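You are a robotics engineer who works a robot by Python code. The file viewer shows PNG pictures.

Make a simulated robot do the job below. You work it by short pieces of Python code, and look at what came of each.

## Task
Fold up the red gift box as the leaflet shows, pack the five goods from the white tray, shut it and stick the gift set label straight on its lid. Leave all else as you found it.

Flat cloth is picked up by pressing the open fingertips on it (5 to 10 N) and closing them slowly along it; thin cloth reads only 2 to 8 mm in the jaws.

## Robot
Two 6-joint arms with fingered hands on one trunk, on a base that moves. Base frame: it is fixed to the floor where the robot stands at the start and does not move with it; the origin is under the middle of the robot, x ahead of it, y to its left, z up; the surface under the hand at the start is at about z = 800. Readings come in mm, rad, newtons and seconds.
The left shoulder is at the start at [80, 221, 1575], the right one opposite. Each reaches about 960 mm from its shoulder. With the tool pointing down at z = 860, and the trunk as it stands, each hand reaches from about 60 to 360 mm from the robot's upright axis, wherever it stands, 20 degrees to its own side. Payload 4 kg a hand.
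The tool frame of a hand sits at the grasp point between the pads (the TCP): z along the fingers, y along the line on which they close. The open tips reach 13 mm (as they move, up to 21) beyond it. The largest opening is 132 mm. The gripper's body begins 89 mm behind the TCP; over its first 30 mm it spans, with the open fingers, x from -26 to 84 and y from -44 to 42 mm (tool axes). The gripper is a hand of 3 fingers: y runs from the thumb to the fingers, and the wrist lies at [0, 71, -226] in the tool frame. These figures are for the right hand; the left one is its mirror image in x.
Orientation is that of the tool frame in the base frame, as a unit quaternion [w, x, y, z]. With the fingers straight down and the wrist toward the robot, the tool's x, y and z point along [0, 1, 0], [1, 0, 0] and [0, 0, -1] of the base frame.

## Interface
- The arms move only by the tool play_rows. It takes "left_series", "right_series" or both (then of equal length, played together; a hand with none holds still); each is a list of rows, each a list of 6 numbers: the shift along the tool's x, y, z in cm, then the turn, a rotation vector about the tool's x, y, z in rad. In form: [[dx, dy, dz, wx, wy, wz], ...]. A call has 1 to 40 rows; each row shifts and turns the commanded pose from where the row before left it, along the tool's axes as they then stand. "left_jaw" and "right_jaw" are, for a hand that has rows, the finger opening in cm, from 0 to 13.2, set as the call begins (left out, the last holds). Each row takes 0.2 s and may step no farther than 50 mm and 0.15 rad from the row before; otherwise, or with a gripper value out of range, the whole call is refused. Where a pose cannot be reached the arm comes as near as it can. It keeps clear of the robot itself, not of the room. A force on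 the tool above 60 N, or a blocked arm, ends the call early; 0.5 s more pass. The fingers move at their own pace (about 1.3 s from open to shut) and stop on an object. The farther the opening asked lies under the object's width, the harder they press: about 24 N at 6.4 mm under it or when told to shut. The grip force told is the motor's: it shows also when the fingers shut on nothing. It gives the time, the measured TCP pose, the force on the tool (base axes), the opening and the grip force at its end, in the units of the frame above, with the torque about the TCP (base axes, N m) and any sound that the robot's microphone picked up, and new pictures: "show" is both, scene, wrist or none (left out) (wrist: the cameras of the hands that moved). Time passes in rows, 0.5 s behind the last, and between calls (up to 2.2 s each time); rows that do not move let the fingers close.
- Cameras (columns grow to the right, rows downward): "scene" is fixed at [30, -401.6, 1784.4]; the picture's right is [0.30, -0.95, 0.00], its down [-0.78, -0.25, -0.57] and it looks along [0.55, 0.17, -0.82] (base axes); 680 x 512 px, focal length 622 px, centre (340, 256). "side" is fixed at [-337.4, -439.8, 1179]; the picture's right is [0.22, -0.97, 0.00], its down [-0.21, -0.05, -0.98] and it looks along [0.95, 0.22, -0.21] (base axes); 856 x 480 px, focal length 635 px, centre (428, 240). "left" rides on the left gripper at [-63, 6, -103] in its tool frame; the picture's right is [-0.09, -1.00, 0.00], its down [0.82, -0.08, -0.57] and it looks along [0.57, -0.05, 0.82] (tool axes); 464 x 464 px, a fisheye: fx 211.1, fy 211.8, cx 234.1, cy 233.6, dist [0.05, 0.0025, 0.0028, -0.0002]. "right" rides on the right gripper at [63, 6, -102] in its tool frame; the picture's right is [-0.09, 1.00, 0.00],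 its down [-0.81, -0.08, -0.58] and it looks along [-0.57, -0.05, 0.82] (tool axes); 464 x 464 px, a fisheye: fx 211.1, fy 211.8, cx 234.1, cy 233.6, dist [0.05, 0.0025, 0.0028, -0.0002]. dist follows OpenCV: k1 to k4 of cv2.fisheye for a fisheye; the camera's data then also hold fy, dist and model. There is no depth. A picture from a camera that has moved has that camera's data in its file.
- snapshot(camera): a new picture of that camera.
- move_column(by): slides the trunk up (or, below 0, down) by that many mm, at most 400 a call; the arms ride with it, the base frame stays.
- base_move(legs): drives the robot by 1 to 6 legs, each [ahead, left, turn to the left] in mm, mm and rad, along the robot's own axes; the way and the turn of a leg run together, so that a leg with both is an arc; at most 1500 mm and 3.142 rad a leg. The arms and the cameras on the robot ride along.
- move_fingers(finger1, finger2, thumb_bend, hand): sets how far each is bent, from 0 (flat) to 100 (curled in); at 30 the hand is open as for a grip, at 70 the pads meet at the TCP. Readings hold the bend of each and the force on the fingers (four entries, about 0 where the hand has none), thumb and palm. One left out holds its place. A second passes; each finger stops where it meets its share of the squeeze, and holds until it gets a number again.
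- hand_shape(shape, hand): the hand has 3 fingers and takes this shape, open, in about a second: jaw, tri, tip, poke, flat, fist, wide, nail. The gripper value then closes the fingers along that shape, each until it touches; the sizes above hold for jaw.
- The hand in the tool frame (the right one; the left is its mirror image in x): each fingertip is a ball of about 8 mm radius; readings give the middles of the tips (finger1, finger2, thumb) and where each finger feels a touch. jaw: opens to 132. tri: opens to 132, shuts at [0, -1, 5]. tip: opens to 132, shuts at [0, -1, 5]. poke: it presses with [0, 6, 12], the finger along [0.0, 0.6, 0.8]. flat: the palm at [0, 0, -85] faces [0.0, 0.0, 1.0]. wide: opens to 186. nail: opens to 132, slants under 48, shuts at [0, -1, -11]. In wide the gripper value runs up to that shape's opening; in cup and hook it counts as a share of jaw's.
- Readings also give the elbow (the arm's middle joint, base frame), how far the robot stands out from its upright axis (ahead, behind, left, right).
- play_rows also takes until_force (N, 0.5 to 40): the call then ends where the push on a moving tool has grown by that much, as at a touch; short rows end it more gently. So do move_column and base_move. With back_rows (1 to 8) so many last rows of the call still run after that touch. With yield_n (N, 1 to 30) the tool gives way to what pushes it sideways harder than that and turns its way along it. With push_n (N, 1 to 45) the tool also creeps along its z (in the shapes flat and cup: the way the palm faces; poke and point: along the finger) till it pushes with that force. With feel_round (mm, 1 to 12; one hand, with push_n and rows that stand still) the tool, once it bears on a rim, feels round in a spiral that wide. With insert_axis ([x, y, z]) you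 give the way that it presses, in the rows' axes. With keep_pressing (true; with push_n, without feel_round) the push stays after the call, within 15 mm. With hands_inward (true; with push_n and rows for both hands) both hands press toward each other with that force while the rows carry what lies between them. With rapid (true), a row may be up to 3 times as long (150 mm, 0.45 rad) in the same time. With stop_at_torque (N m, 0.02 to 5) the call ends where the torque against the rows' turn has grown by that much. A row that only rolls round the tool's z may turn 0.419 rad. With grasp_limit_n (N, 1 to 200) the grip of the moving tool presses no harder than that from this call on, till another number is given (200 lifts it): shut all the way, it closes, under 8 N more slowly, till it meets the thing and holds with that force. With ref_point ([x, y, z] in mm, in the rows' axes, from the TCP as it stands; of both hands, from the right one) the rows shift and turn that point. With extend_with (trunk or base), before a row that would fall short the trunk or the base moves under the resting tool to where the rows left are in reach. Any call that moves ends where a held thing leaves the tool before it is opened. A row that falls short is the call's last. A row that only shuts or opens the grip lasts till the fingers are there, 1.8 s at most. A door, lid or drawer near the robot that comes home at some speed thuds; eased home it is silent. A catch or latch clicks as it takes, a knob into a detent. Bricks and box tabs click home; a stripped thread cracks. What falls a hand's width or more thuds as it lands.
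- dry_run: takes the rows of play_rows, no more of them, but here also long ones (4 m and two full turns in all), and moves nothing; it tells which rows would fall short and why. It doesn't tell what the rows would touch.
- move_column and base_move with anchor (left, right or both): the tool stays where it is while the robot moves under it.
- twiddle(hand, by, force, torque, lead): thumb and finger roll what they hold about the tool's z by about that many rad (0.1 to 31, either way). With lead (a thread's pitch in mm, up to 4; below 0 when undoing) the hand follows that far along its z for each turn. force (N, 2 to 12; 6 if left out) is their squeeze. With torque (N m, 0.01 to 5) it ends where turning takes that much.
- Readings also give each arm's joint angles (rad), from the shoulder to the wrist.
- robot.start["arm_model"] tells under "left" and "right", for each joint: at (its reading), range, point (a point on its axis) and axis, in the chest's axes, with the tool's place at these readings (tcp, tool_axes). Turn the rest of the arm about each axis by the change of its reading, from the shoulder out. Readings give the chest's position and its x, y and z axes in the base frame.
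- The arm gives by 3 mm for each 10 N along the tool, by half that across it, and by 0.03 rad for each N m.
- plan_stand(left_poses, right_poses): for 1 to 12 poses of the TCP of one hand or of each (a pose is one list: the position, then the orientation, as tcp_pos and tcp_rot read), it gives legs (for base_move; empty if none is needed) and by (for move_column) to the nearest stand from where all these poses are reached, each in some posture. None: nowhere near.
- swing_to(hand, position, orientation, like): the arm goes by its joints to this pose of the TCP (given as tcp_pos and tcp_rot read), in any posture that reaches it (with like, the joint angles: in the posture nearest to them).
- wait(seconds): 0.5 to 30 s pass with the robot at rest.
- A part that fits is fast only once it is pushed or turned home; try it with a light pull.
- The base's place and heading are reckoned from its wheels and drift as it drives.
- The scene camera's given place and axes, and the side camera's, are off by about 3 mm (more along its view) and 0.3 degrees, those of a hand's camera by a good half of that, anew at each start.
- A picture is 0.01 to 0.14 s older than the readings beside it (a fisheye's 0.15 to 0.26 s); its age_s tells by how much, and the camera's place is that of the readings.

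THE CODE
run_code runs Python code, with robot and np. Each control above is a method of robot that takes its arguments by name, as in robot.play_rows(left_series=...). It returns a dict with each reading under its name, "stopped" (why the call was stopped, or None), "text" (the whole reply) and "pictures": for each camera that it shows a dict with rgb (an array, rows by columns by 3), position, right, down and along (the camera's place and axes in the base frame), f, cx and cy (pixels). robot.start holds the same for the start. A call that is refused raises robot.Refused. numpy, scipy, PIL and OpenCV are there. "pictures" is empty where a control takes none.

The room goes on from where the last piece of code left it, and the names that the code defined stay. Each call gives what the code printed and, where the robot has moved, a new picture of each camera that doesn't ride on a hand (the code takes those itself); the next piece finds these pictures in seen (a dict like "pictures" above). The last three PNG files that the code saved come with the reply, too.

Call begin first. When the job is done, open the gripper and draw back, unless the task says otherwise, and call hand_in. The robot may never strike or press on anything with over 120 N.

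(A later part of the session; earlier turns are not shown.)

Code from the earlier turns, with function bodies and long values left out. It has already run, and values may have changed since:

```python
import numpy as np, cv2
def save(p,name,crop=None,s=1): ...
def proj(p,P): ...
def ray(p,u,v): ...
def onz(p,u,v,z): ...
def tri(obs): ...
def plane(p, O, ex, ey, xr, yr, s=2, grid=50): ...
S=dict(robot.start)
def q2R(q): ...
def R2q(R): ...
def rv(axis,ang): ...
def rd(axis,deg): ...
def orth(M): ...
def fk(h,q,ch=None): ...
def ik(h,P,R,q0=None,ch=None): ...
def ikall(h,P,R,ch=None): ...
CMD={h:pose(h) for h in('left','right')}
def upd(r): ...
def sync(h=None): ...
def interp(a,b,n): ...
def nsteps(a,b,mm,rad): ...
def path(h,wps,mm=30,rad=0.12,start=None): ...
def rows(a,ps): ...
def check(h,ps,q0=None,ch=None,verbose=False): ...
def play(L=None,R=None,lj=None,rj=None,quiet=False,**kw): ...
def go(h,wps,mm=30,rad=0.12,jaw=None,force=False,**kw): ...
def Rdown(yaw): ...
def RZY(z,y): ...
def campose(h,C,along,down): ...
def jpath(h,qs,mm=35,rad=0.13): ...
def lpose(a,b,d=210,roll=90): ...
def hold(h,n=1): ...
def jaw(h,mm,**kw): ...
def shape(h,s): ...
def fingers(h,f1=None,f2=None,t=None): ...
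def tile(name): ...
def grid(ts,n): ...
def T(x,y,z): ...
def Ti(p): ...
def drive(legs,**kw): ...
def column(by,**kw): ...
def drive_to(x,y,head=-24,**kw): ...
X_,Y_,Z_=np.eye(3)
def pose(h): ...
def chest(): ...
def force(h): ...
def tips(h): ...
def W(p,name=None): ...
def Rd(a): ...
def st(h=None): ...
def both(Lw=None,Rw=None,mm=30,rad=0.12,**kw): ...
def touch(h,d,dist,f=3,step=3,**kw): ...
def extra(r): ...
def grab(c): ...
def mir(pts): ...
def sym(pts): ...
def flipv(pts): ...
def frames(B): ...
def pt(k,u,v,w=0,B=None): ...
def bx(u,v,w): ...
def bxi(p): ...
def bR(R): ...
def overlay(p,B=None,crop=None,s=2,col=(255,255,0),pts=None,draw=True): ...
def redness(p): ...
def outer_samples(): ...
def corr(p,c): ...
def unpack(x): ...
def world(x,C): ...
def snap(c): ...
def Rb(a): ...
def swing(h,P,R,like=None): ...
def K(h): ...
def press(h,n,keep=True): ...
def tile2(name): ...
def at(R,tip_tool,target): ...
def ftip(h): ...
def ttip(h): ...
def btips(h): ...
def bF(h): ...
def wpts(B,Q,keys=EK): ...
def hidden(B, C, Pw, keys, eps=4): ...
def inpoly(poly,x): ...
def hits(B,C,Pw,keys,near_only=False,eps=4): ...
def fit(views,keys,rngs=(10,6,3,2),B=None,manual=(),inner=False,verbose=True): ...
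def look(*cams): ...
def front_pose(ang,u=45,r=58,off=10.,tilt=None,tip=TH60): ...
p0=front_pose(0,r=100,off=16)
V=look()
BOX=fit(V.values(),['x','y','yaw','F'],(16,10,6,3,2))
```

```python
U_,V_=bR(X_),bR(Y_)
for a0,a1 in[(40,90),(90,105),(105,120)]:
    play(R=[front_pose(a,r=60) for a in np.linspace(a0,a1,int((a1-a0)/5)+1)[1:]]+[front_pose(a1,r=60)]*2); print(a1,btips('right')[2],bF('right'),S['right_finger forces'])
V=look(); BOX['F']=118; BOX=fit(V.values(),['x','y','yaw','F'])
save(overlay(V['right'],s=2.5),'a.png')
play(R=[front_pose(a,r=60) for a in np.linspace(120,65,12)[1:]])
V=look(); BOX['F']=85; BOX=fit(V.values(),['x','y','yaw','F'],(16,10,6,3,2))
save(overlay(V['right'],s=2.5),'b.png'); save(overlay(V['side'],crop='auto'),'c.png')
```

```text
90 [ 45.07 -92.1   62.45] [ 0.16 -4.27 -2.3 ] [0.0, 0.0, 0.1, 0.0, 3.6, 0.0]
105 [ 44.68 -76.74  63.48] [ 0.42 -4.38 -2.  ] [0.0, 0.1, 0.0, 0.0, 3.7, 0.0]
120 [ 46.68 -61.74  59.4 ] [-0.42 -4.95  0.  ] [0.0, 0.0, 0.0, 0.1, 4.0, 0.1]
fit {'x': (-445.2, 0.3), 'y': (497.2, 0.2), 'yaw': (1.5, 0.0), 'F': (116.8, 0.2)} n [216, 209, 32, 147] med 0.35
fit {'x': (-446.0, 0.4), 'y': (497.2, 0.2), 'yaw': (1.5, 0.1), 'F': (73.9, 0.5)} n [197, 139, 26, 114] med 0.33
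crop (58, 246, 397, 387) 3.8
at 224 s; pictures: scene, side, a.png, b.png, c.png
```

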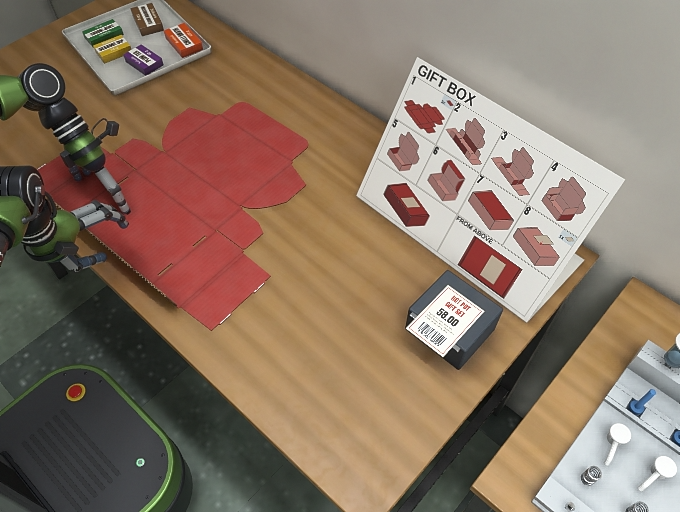

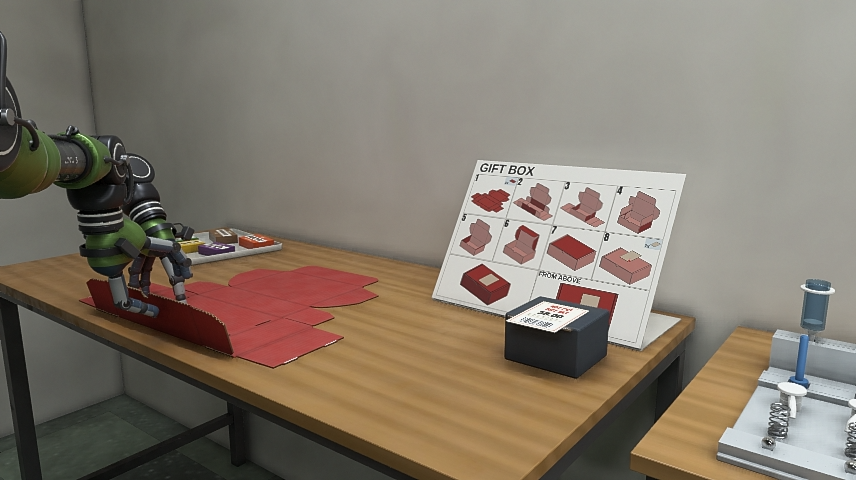

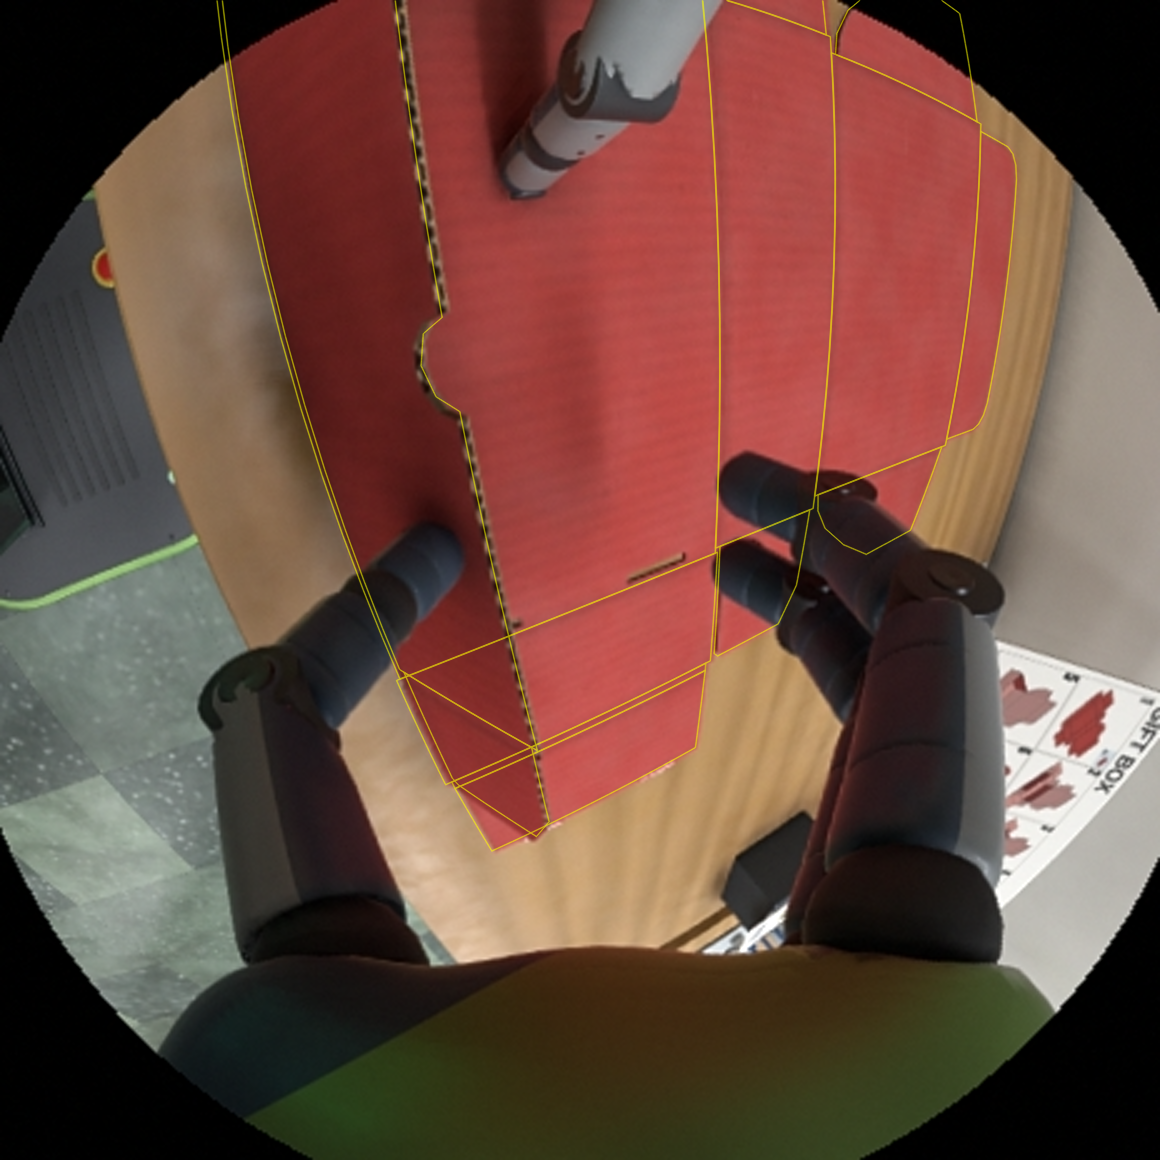

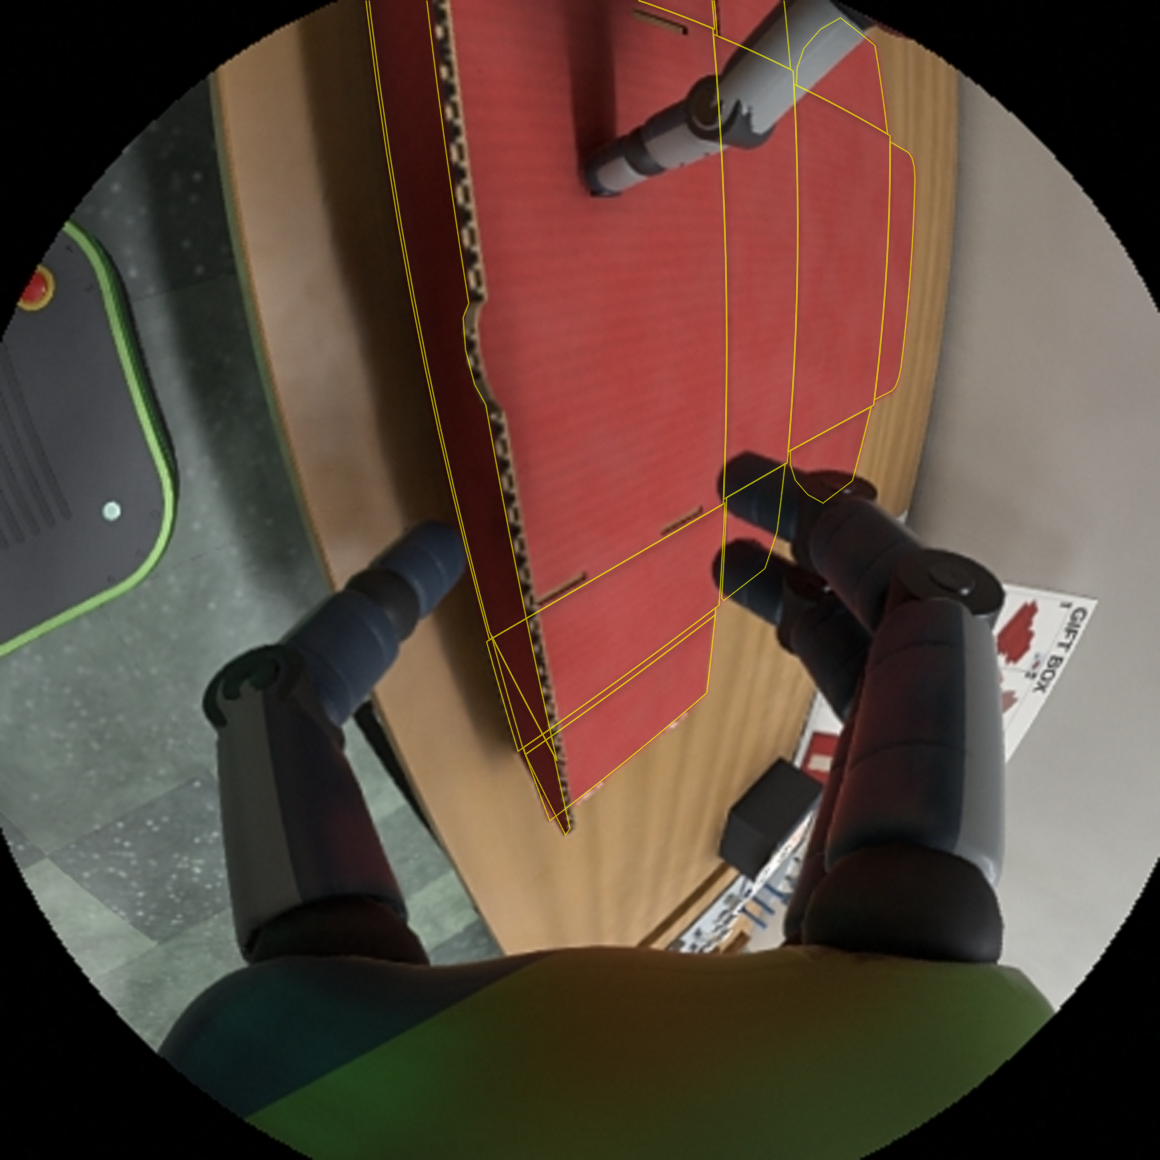

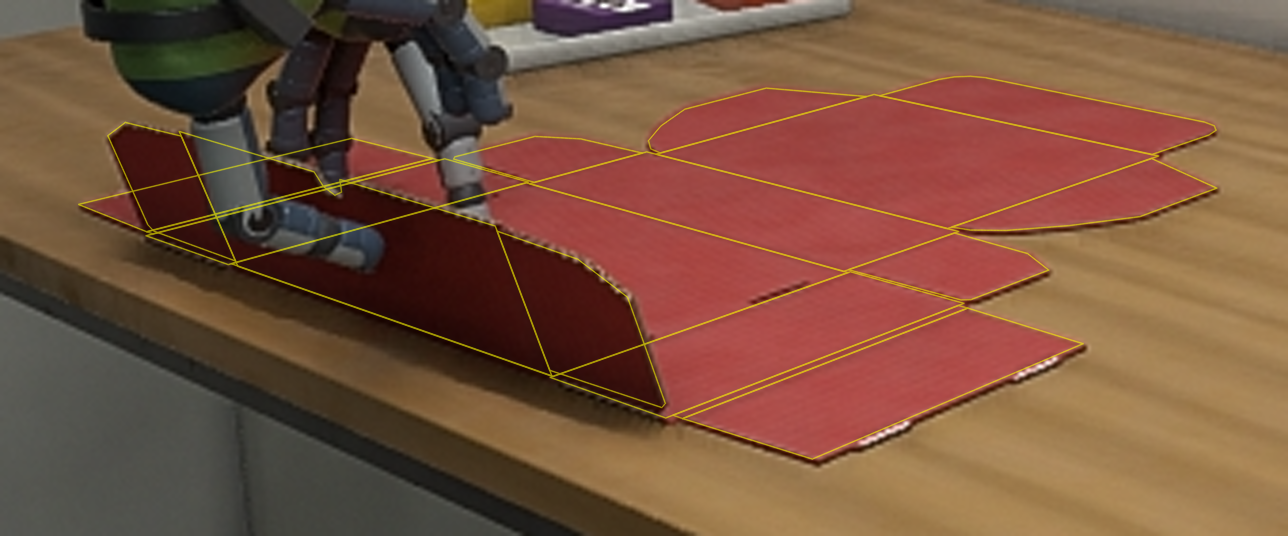

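```python
U_,V_=bR(X_),bR(Y_)
play(R=[front_pose(a,r=60) for a in np.r_[np.linspace(65,120,10)[1:],124,128,131,134,134,134]]); print(btips('right')[2],bF('right'),S['right_finger forces'],bF('left'))
V=look(); BOX['F']=132; BOX=fit(V.values(),['x','y','yaw','F'])
save(overlay(V['right'],s=2.5),'a.png')
play(R=[front_pose(a,r=60) for a in np.linspace(134,75,12)[1:]])
V=look(); BOX['F']=87; BOX=fit(V.values(),['x','y','yaw','F'],(10,6,3,2))
save(overlay(V['right'],s=2.5),'b.png'); save(overlay(V['side'],crop='auto'),'c.png')
```

```text
[ 46.33 -48.11  54.88] [-0.08 -5.55  2.3 ] [0.0, 0.1, 0.0, 0.0, 5.0, 0.0] [ 1.39  0.04 20.8 ]
fit {'x': (-445.9, 0.4), 'y': (496.7, 0.2), 'yaw': (1.5, 0.1), 'F': (130.8, 0.2)} n [239, 200, 33, 154] med 0.38
fit {'x': (-447.0, 0.3), 'y': (497.3, 0.1), 'yaw': (1.6, 0.0), 'F': (85.3, 0.5)} n [239, 212, 33, 155] med 0.25
crop (57, 246, 397, 387) 3.8
at 230 s; pictures: scene, side, a.png, b.png, c.png
```

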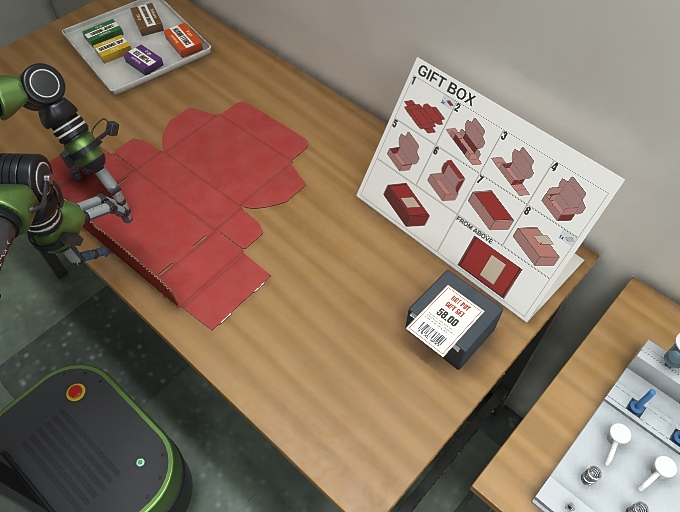

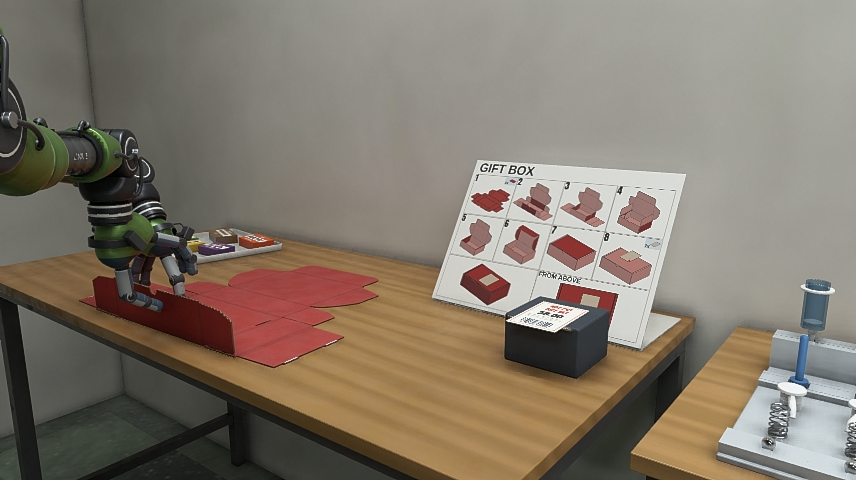

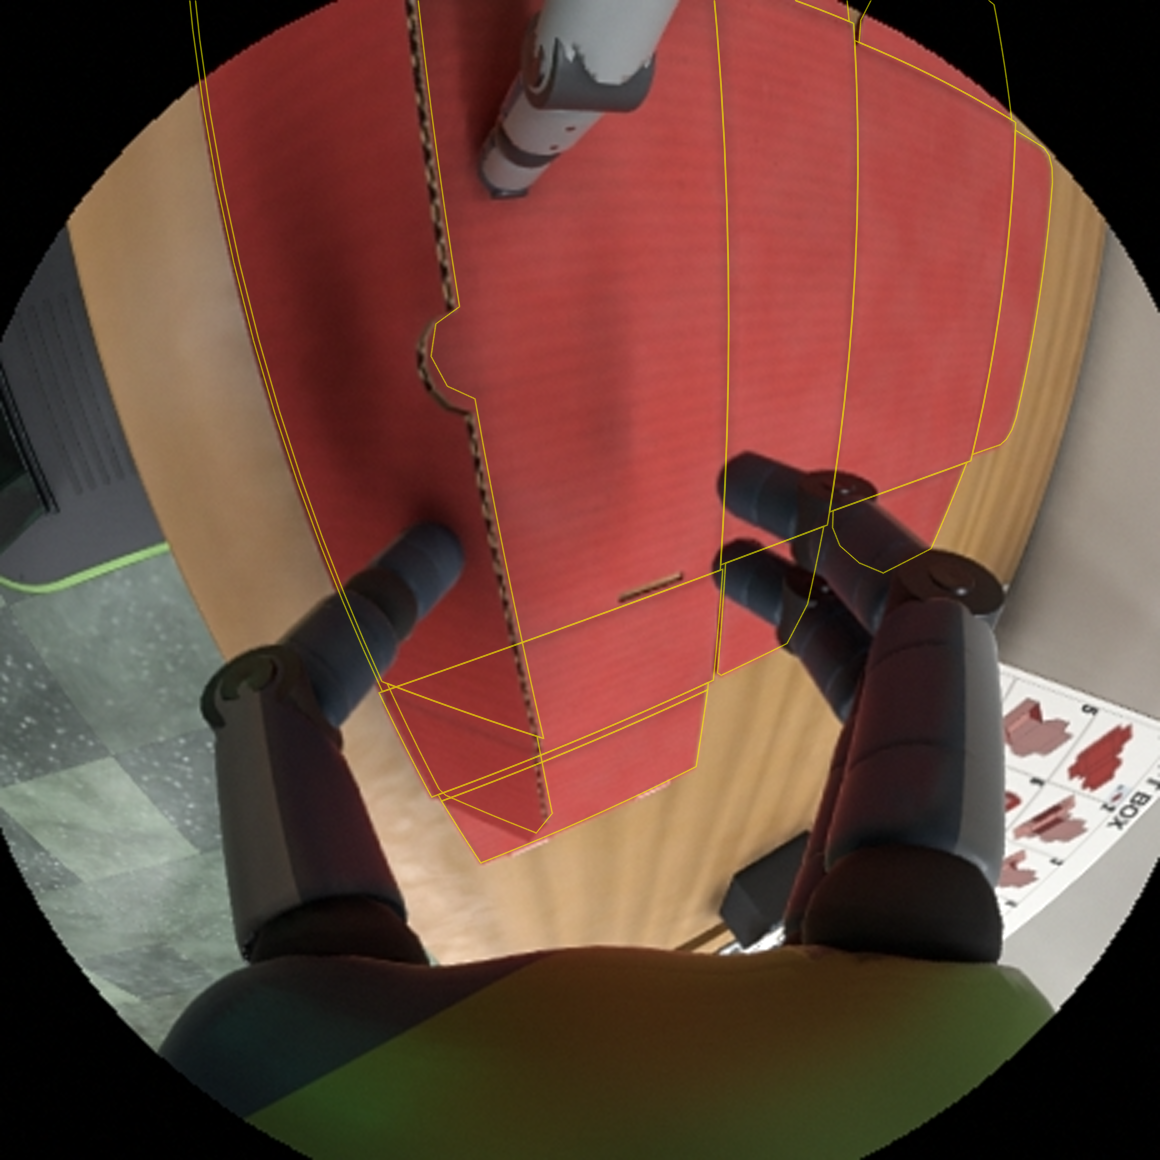

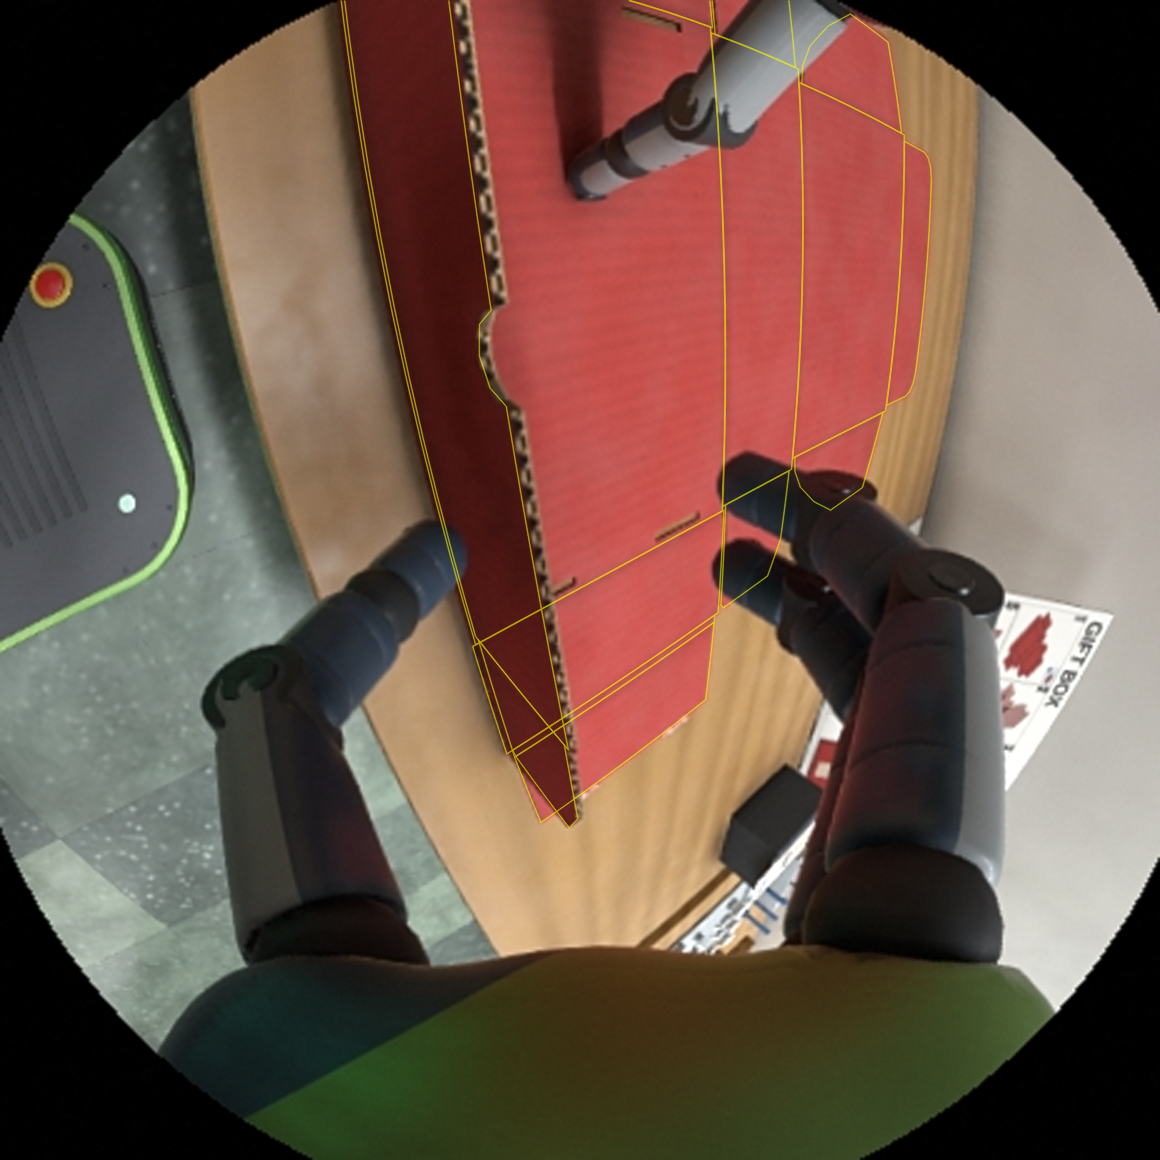

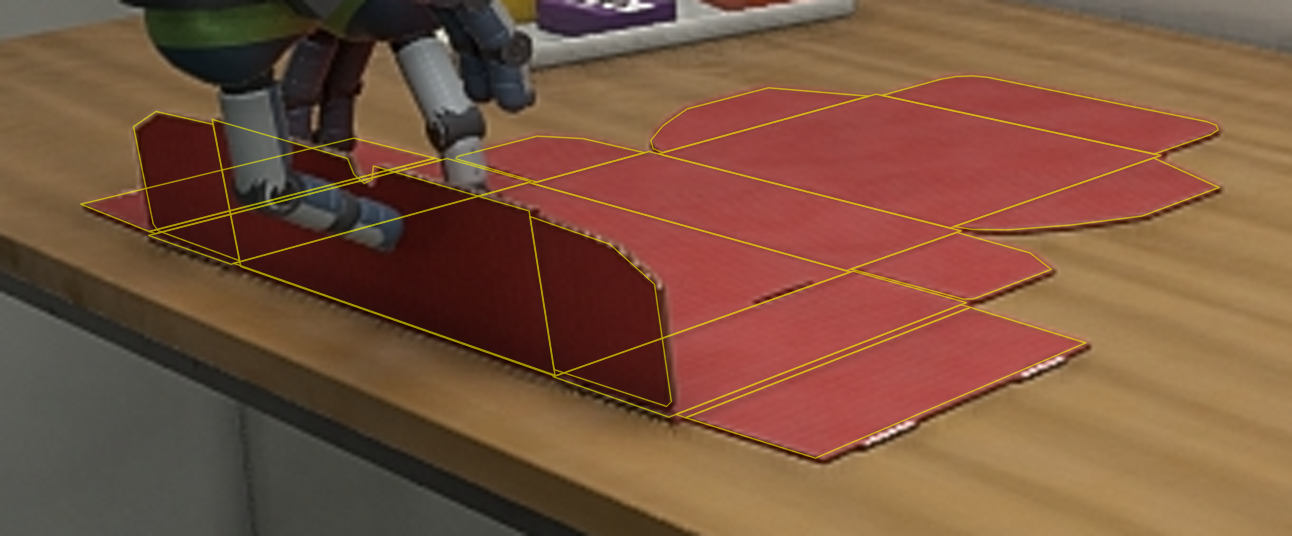

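```python
U_,V_=bR(X_),bR(Y_)
def lift_pose(th,u=60):
    c=pt('F',u,-81-52); hg=bx(u,81,1.5)
    c=hg+rd(-U_,th)@(c-hg)
    return at(bR(rd(X_,10-0.7*th)@Rd(-90)),[0,0,3],c)
P0,R0=lift_pose(0)
sol=ikall('right',P0+[0,0,90],R0); print(sol)
q0=[s[0] for s in sol if s[0][5]<0][0]
print(check('right',[lift_pose(a) for a in range(0,56,11)],q0,verbose=True))
print(check('left',path('left',[(bx(-110,0,60),Rb(180)),(bx(-110,115,60),Rb(180)),(bx(-110,115,12),Rb(180))])))
```

```text
[(array([-0.75, -0.39,  0.  ,  2.01, -0.64, -1.  , -2.24]), np.float64(6.878961202968735e-13), np.float64(0.5519086221075584)), (array([-0.75, -0.39,  0.  ,  2.01,  2.5 ,  1.  ,  0.9 ]), np.float64(2.2539159305367965e-13), np.float64(0.3606859152276152))]
[-384.7   413.2   856.28] [-0.75 -0.34  0.    1.72 -0.77 -0.81 -2.03] 0.0 0.81
[-385.06  426.54  887.09] [-0.65 -0.28  0.    1.8  -0.5  -0.95 -2.35] 0.0 0.66
[-385.57  445.51  914.81] [-0.56 -0.18  0.    1.82 -0.32 -1.12 -2.55] 0.0 0.45
[-386.22  469.43  938.42] [-0.48 -0.05  0.    1.78 -0.2  -1.3  -2.68] 0.0 0.32
[-386.98  497.41  957.06] [-0.42  0.09  0.    1.66 -0.12 -1.45 -2.76] 0.0 0.24
[-387.82  528.45  970.03] [-0.37  0.25  0.    1.48 -0.06 -1.55 -2.81] 0.0 0.19
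{'err': np.float64(0.0), 'margin': np.float64(0.19), 'jump': np.float64(0.31), 'q': array([-0.37,  0.25,  0.  ,  1.48, -0.06, -1.55, -2.81])}
{'err': np.float64(0.0), 'margin': np.float64(0.6), 'jump': np.float64(0.15), 'q': array([-0.06,  0.38,  0.  ,  0.8 ,  0.75, -1.22,  1.38])}
at 230 s; pictures: none, as the robot has not moved
```

```python
go('right',[(CMD['right'][0]+[0,-15,30],None),(CMD['right'][0]+[80,-15,130],None)])
swing('right',P0+[0,0,100],R0,q0); st('right')
sync('left'); go('left',[(bx(-120,0,50),Rb(180)),(bx(-110,115,50),Rb(180)),(bx(-110,115,26),Rb(180))]); touch('left',-Z_,25,2); press('left',22); st('left')
V=look(); BOX=fit(V.values(),['x','y','yaw','F'],(6,3,2))
P0,R0=lift_pose(0)
go('right',[(P0+[0,0,40],R0),(P0,R0)],jaw=50,mm=15); st('right')
jaw('right',0,grasp_limit_n=15); st('right'); print(btips('right'),S['right_finger_force'])
save(overlay(snap('right'),s=2.5),'a.png')
```

```text
right P [-386.   414.1  956.9] dP [-1.31  0.9   0.62] dR 0.004 F [-0.35  0.28 -0.5 ] gap 59.4 ff [0.0, 0.0, 0.1, 0.0, 0.1, 0.0] q [-0.76 -0.39  0.    2.05 -0.64 -1.03 -2.25]
  >> stopped in row 3 (left hand): the held thing left the tool; the commanded pose is now the measured one []
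  >> stopped in row 6 (left hand): the force on the tool changed by as much as was asked; the commanded pose now lies on the row's line, as far along as the tool got []
left P [-565.72  492.48  813.3 ] dP [0. 0. 0.] dR 0.0 F [-0.02 -3.4  23.1 ] gap 125.3 ff [5.4, 7.4, 0.0, 0.0, 9.8, 0.0] q [-0.06 -0.01  0.    1.33  0.72 -1.33  1.48]
fit {'x': (-445.6, 0.3), 'y': (496.8, 0.1), 'yaw': (1.5, 0.1), 'F': (84.7, 0.8)} n [237, 215, 14, 231] med 0.34
right P [-384.45  410.85  857.4 ] dP [-1.16 -1.26  1.16] dR 0.002 F [ 0.06 -0.63 -0.1 ] gap 49.1 ff [0.0, 0.0, 0.1, 0.0, 0.2, 0.1] q [-0.77 -0.36  0.    1.74 -0.78 -0.82 -2.02]
right P [-383.49  411.17  857.6 ] dP [-0.2  -0.94  1.36] dR 0.004 F [-3.24 -0.35 -0.8 ] gap 0.0 ff [6.4, 7.6, 0.0, 0.0, 13.3, 0.0] q [-0.76 -0.36  0.    1.73 -0.78 -0.82 -2.02]
[[ 71.14 -94.53  51.19]
 [ 48.14 -95.11  51.18]
 [ 60.57 -79.9   55.23]] 14.9
at 245 s; pictures: scene, side, a.png
```

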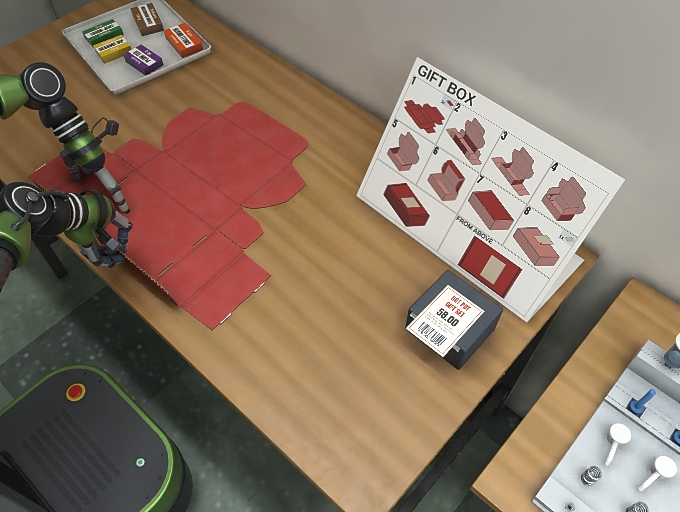

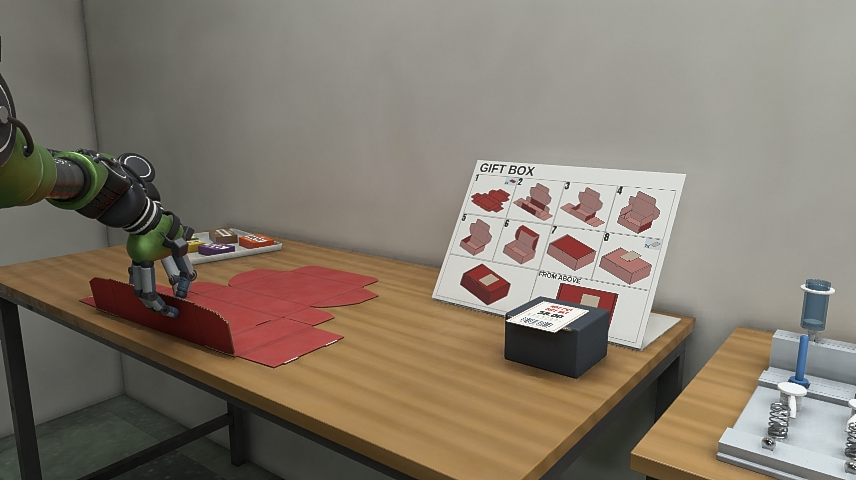

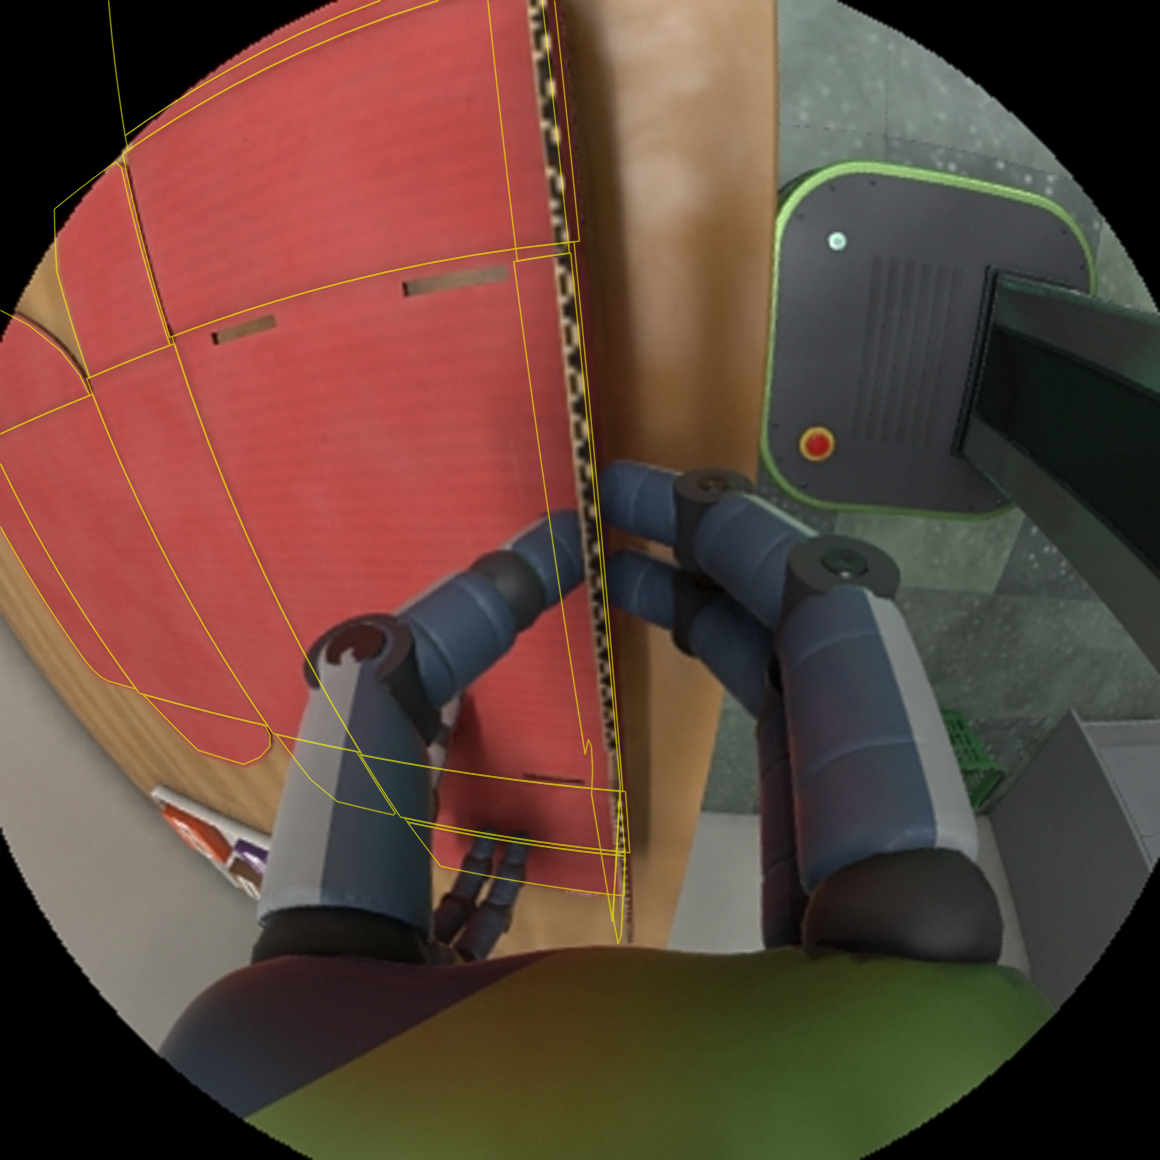

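```python
_play=play
class Stop(Exception): pass
def play(L=None,R=None,**kw):
    r=_play(L=L,R=R,**kw)
    if r['stopped'] and not('as much as was asked' in r['stopped']): raise Stop(r['stopped'])
    return r
def lift_off(h,dz=20):
    sync(h); tgt=(CMD[h][0]+[0,0,dz],CMD[h][1])
    for i in range(3):
        try: go(h,[tgt],mm=10); return
        except Stop as e:
            if 'held thing' not in str(e): raise
lift_off('left',25)
go('left',[(bx(-110,115,45),Rb(180)),(bx(-110,115,26),Rb(180))]); touch('left',-Z_,25,2); press('left',22); st('left'); print(btips('left'))
```

```text
>> stopped in row 3 (left hand): the force on the tool changed by as much as was asked; the commanded pose now lies on the row's line, as far along as the tool got []
left P [-559.32  609.39  814.3 ] dP [0. 0. 0.] dR 0.0 F [ 2.67 -4.28 21.4 ] gap 123.4 ff [6.9, 8.3, 0.1, 0.0, 6.8, 0.0] q [-0.07  0.36  0.    0.84  0.74 -1.23  1.4 ]
[[-181.78  126.96    9.5 ]
 [-182.04  103.46    9.73]
 [ -37.85  116.03   10.07]]
at 251 s; pictures: scene, side
```

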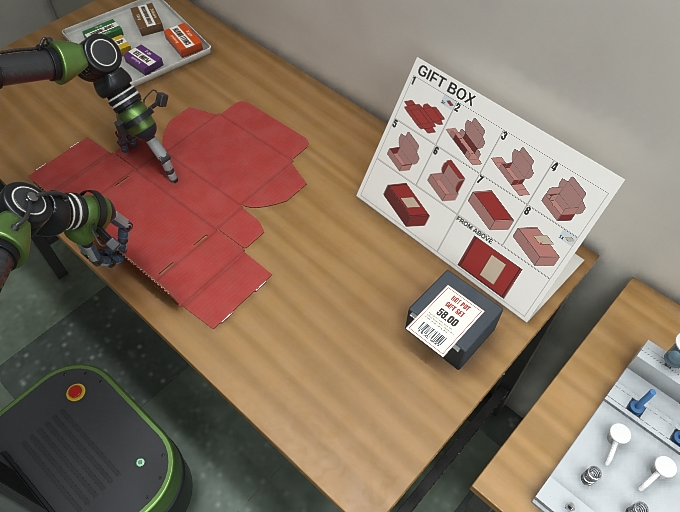

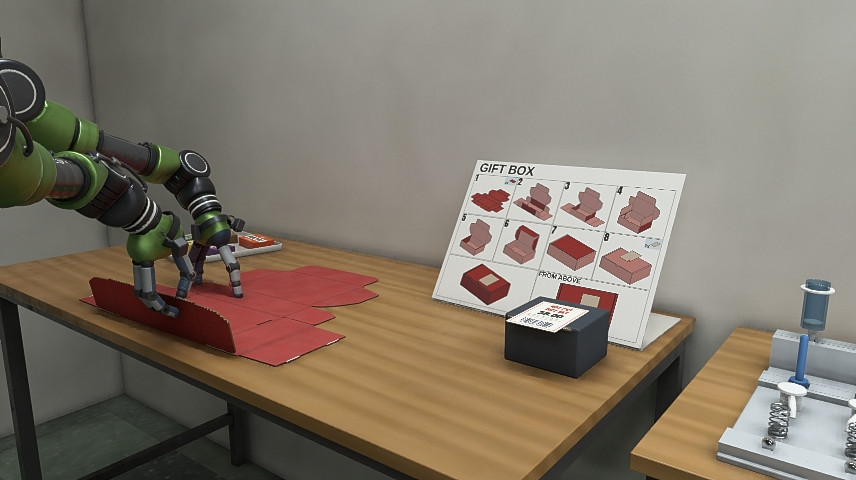

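```python
for a0,a1 in[(0,12),(12,24),(24,36),(36,48)]:
    play(R=[lift_pose(a) for a in np.linspace(a0,a1,5)[1:]]+[lift_pose(a1)]*2); print(a1,bF('right'),S['right_finger forces'],bF('left'),pose('left')[0])
    if np.linalg.norm(bF('right'))>12: break
save(snap('left'),'a.png',None,2); save(snap('side'),'b.png',(0,100,420,400),3)
```

```text
12 [ 0.48 -0.12 -2.1 ] [7.2, 8.1, 0.0, 0.0, 15.1, 0.1] [ 1.22 -4.26 23.3 ] [-559.34  609.93  814.8 ]
24 [ 0.7 -0.9 -2.3] [7.1, 8.4, 0.0, 0.1, 14.7, 0.0] [ 1.77 -3.49 23.9 ] [-559.32  611.36  814.9 ]
36 [ 0.37 -1.15 -2.  ] [7.3, 8.4, 0.0, 0.0, 15.0, 0.0] [ 2.55 -1.98 22.6 ] [-558.8   611.92  815.2 ]
48 [ 0.83 -2.26 -0.6 ] [7.8, 8.5, 0.2, 0.1, 15.3, 0.0] [ 2.41 -0.84 20.7 ] [-558.66  612.09  815.  ]
at 258 s; pictures: scene, side, a.png, b.png
```

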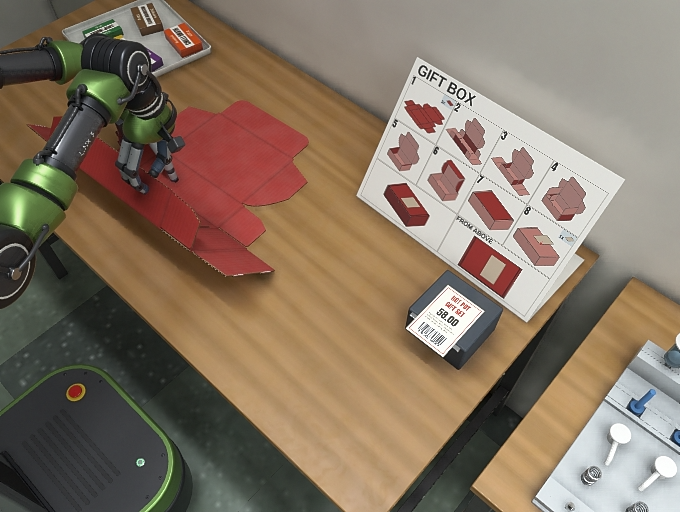

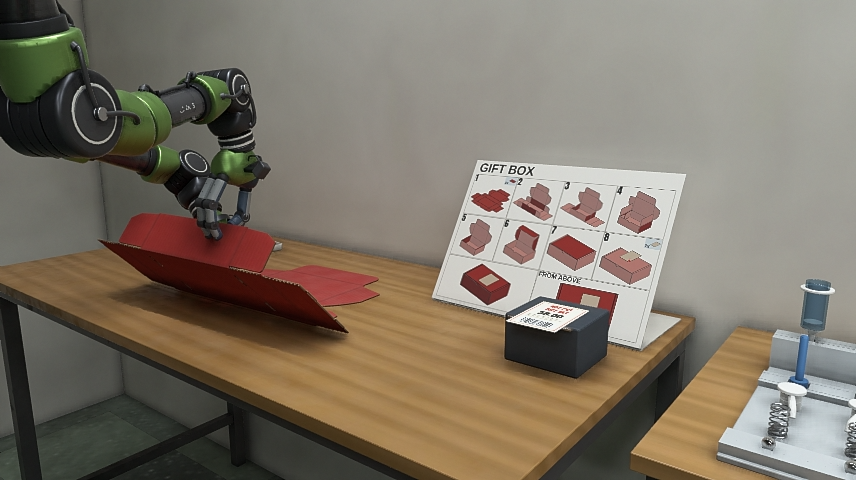

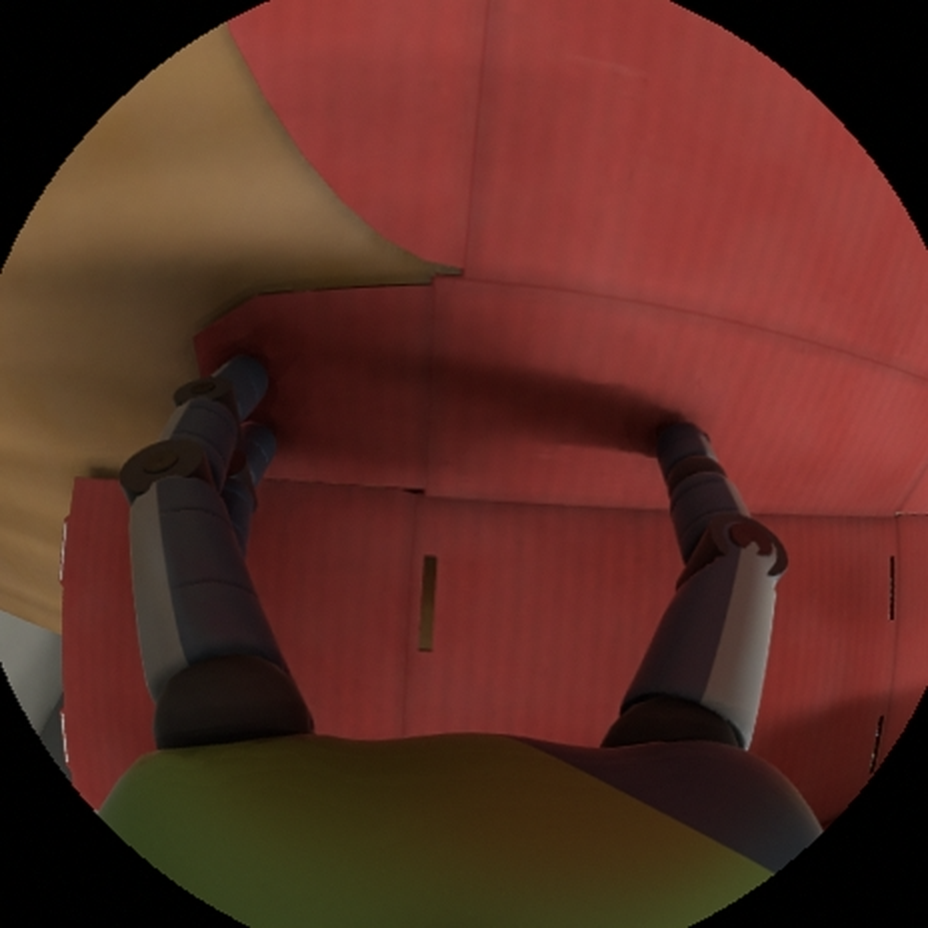

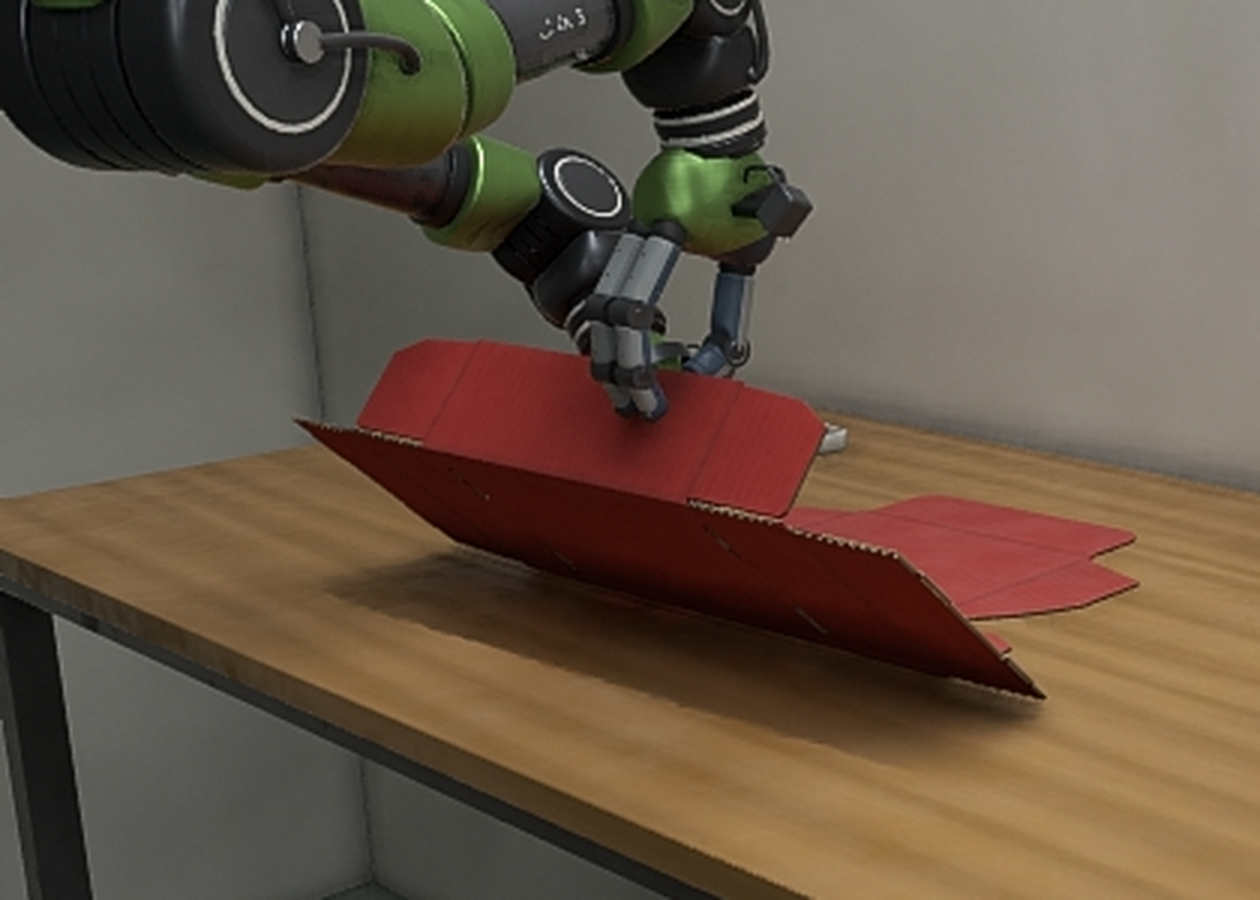

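```python
play(R=[lift_pose(a) for a in (51,54,56,56)]); print(bF('right'),bF('left'))
play(R=[lift_pose(a) for a in np.linspace(56,24,9)[1:]]); print(bF('right'),bF('left'))
lift_off('left',30)
go('left',[(bx(-140,125,120),Rb(180)),(bx(-320,110,150),Rb(190))])
play(R=[lift_pose(a) for a in np.linspace(24,0,9)[1:]]); print(bF('right'))
V=look(); BOX['B']=25; BOX=fit(V.values(),['x','y','yaw','F','B','lid'],(20,14,10,6,3,2))
save(overlay(V['left'],s=2.5),'a.png'); save(overlay(V['side'],crop='auto'),'b.png')
```

```text
[ 1.45 -2.97 -0.9 ] [ 2.94 -0.84 21.5 ]
[ 1.43 -0.06 -0.7 ] [ 2.3  -1.64 21.6 ]
[ 0.85  0.03 -0.4 ]
fit {'x': (-445.5, 0.3), 'y': (503.9, 0.2), 'yaw': (2.8, 0.1), 'F': (78.4, 0.6), 'B': (18.4, 0.5), 'lid': (-0.8, 0.8)} n [166, 127, 89, 97] med 0.48
crop (58, 207, 395, 384) 3.9
at 268 s; pictures: scene, side, a.png, b.png
```

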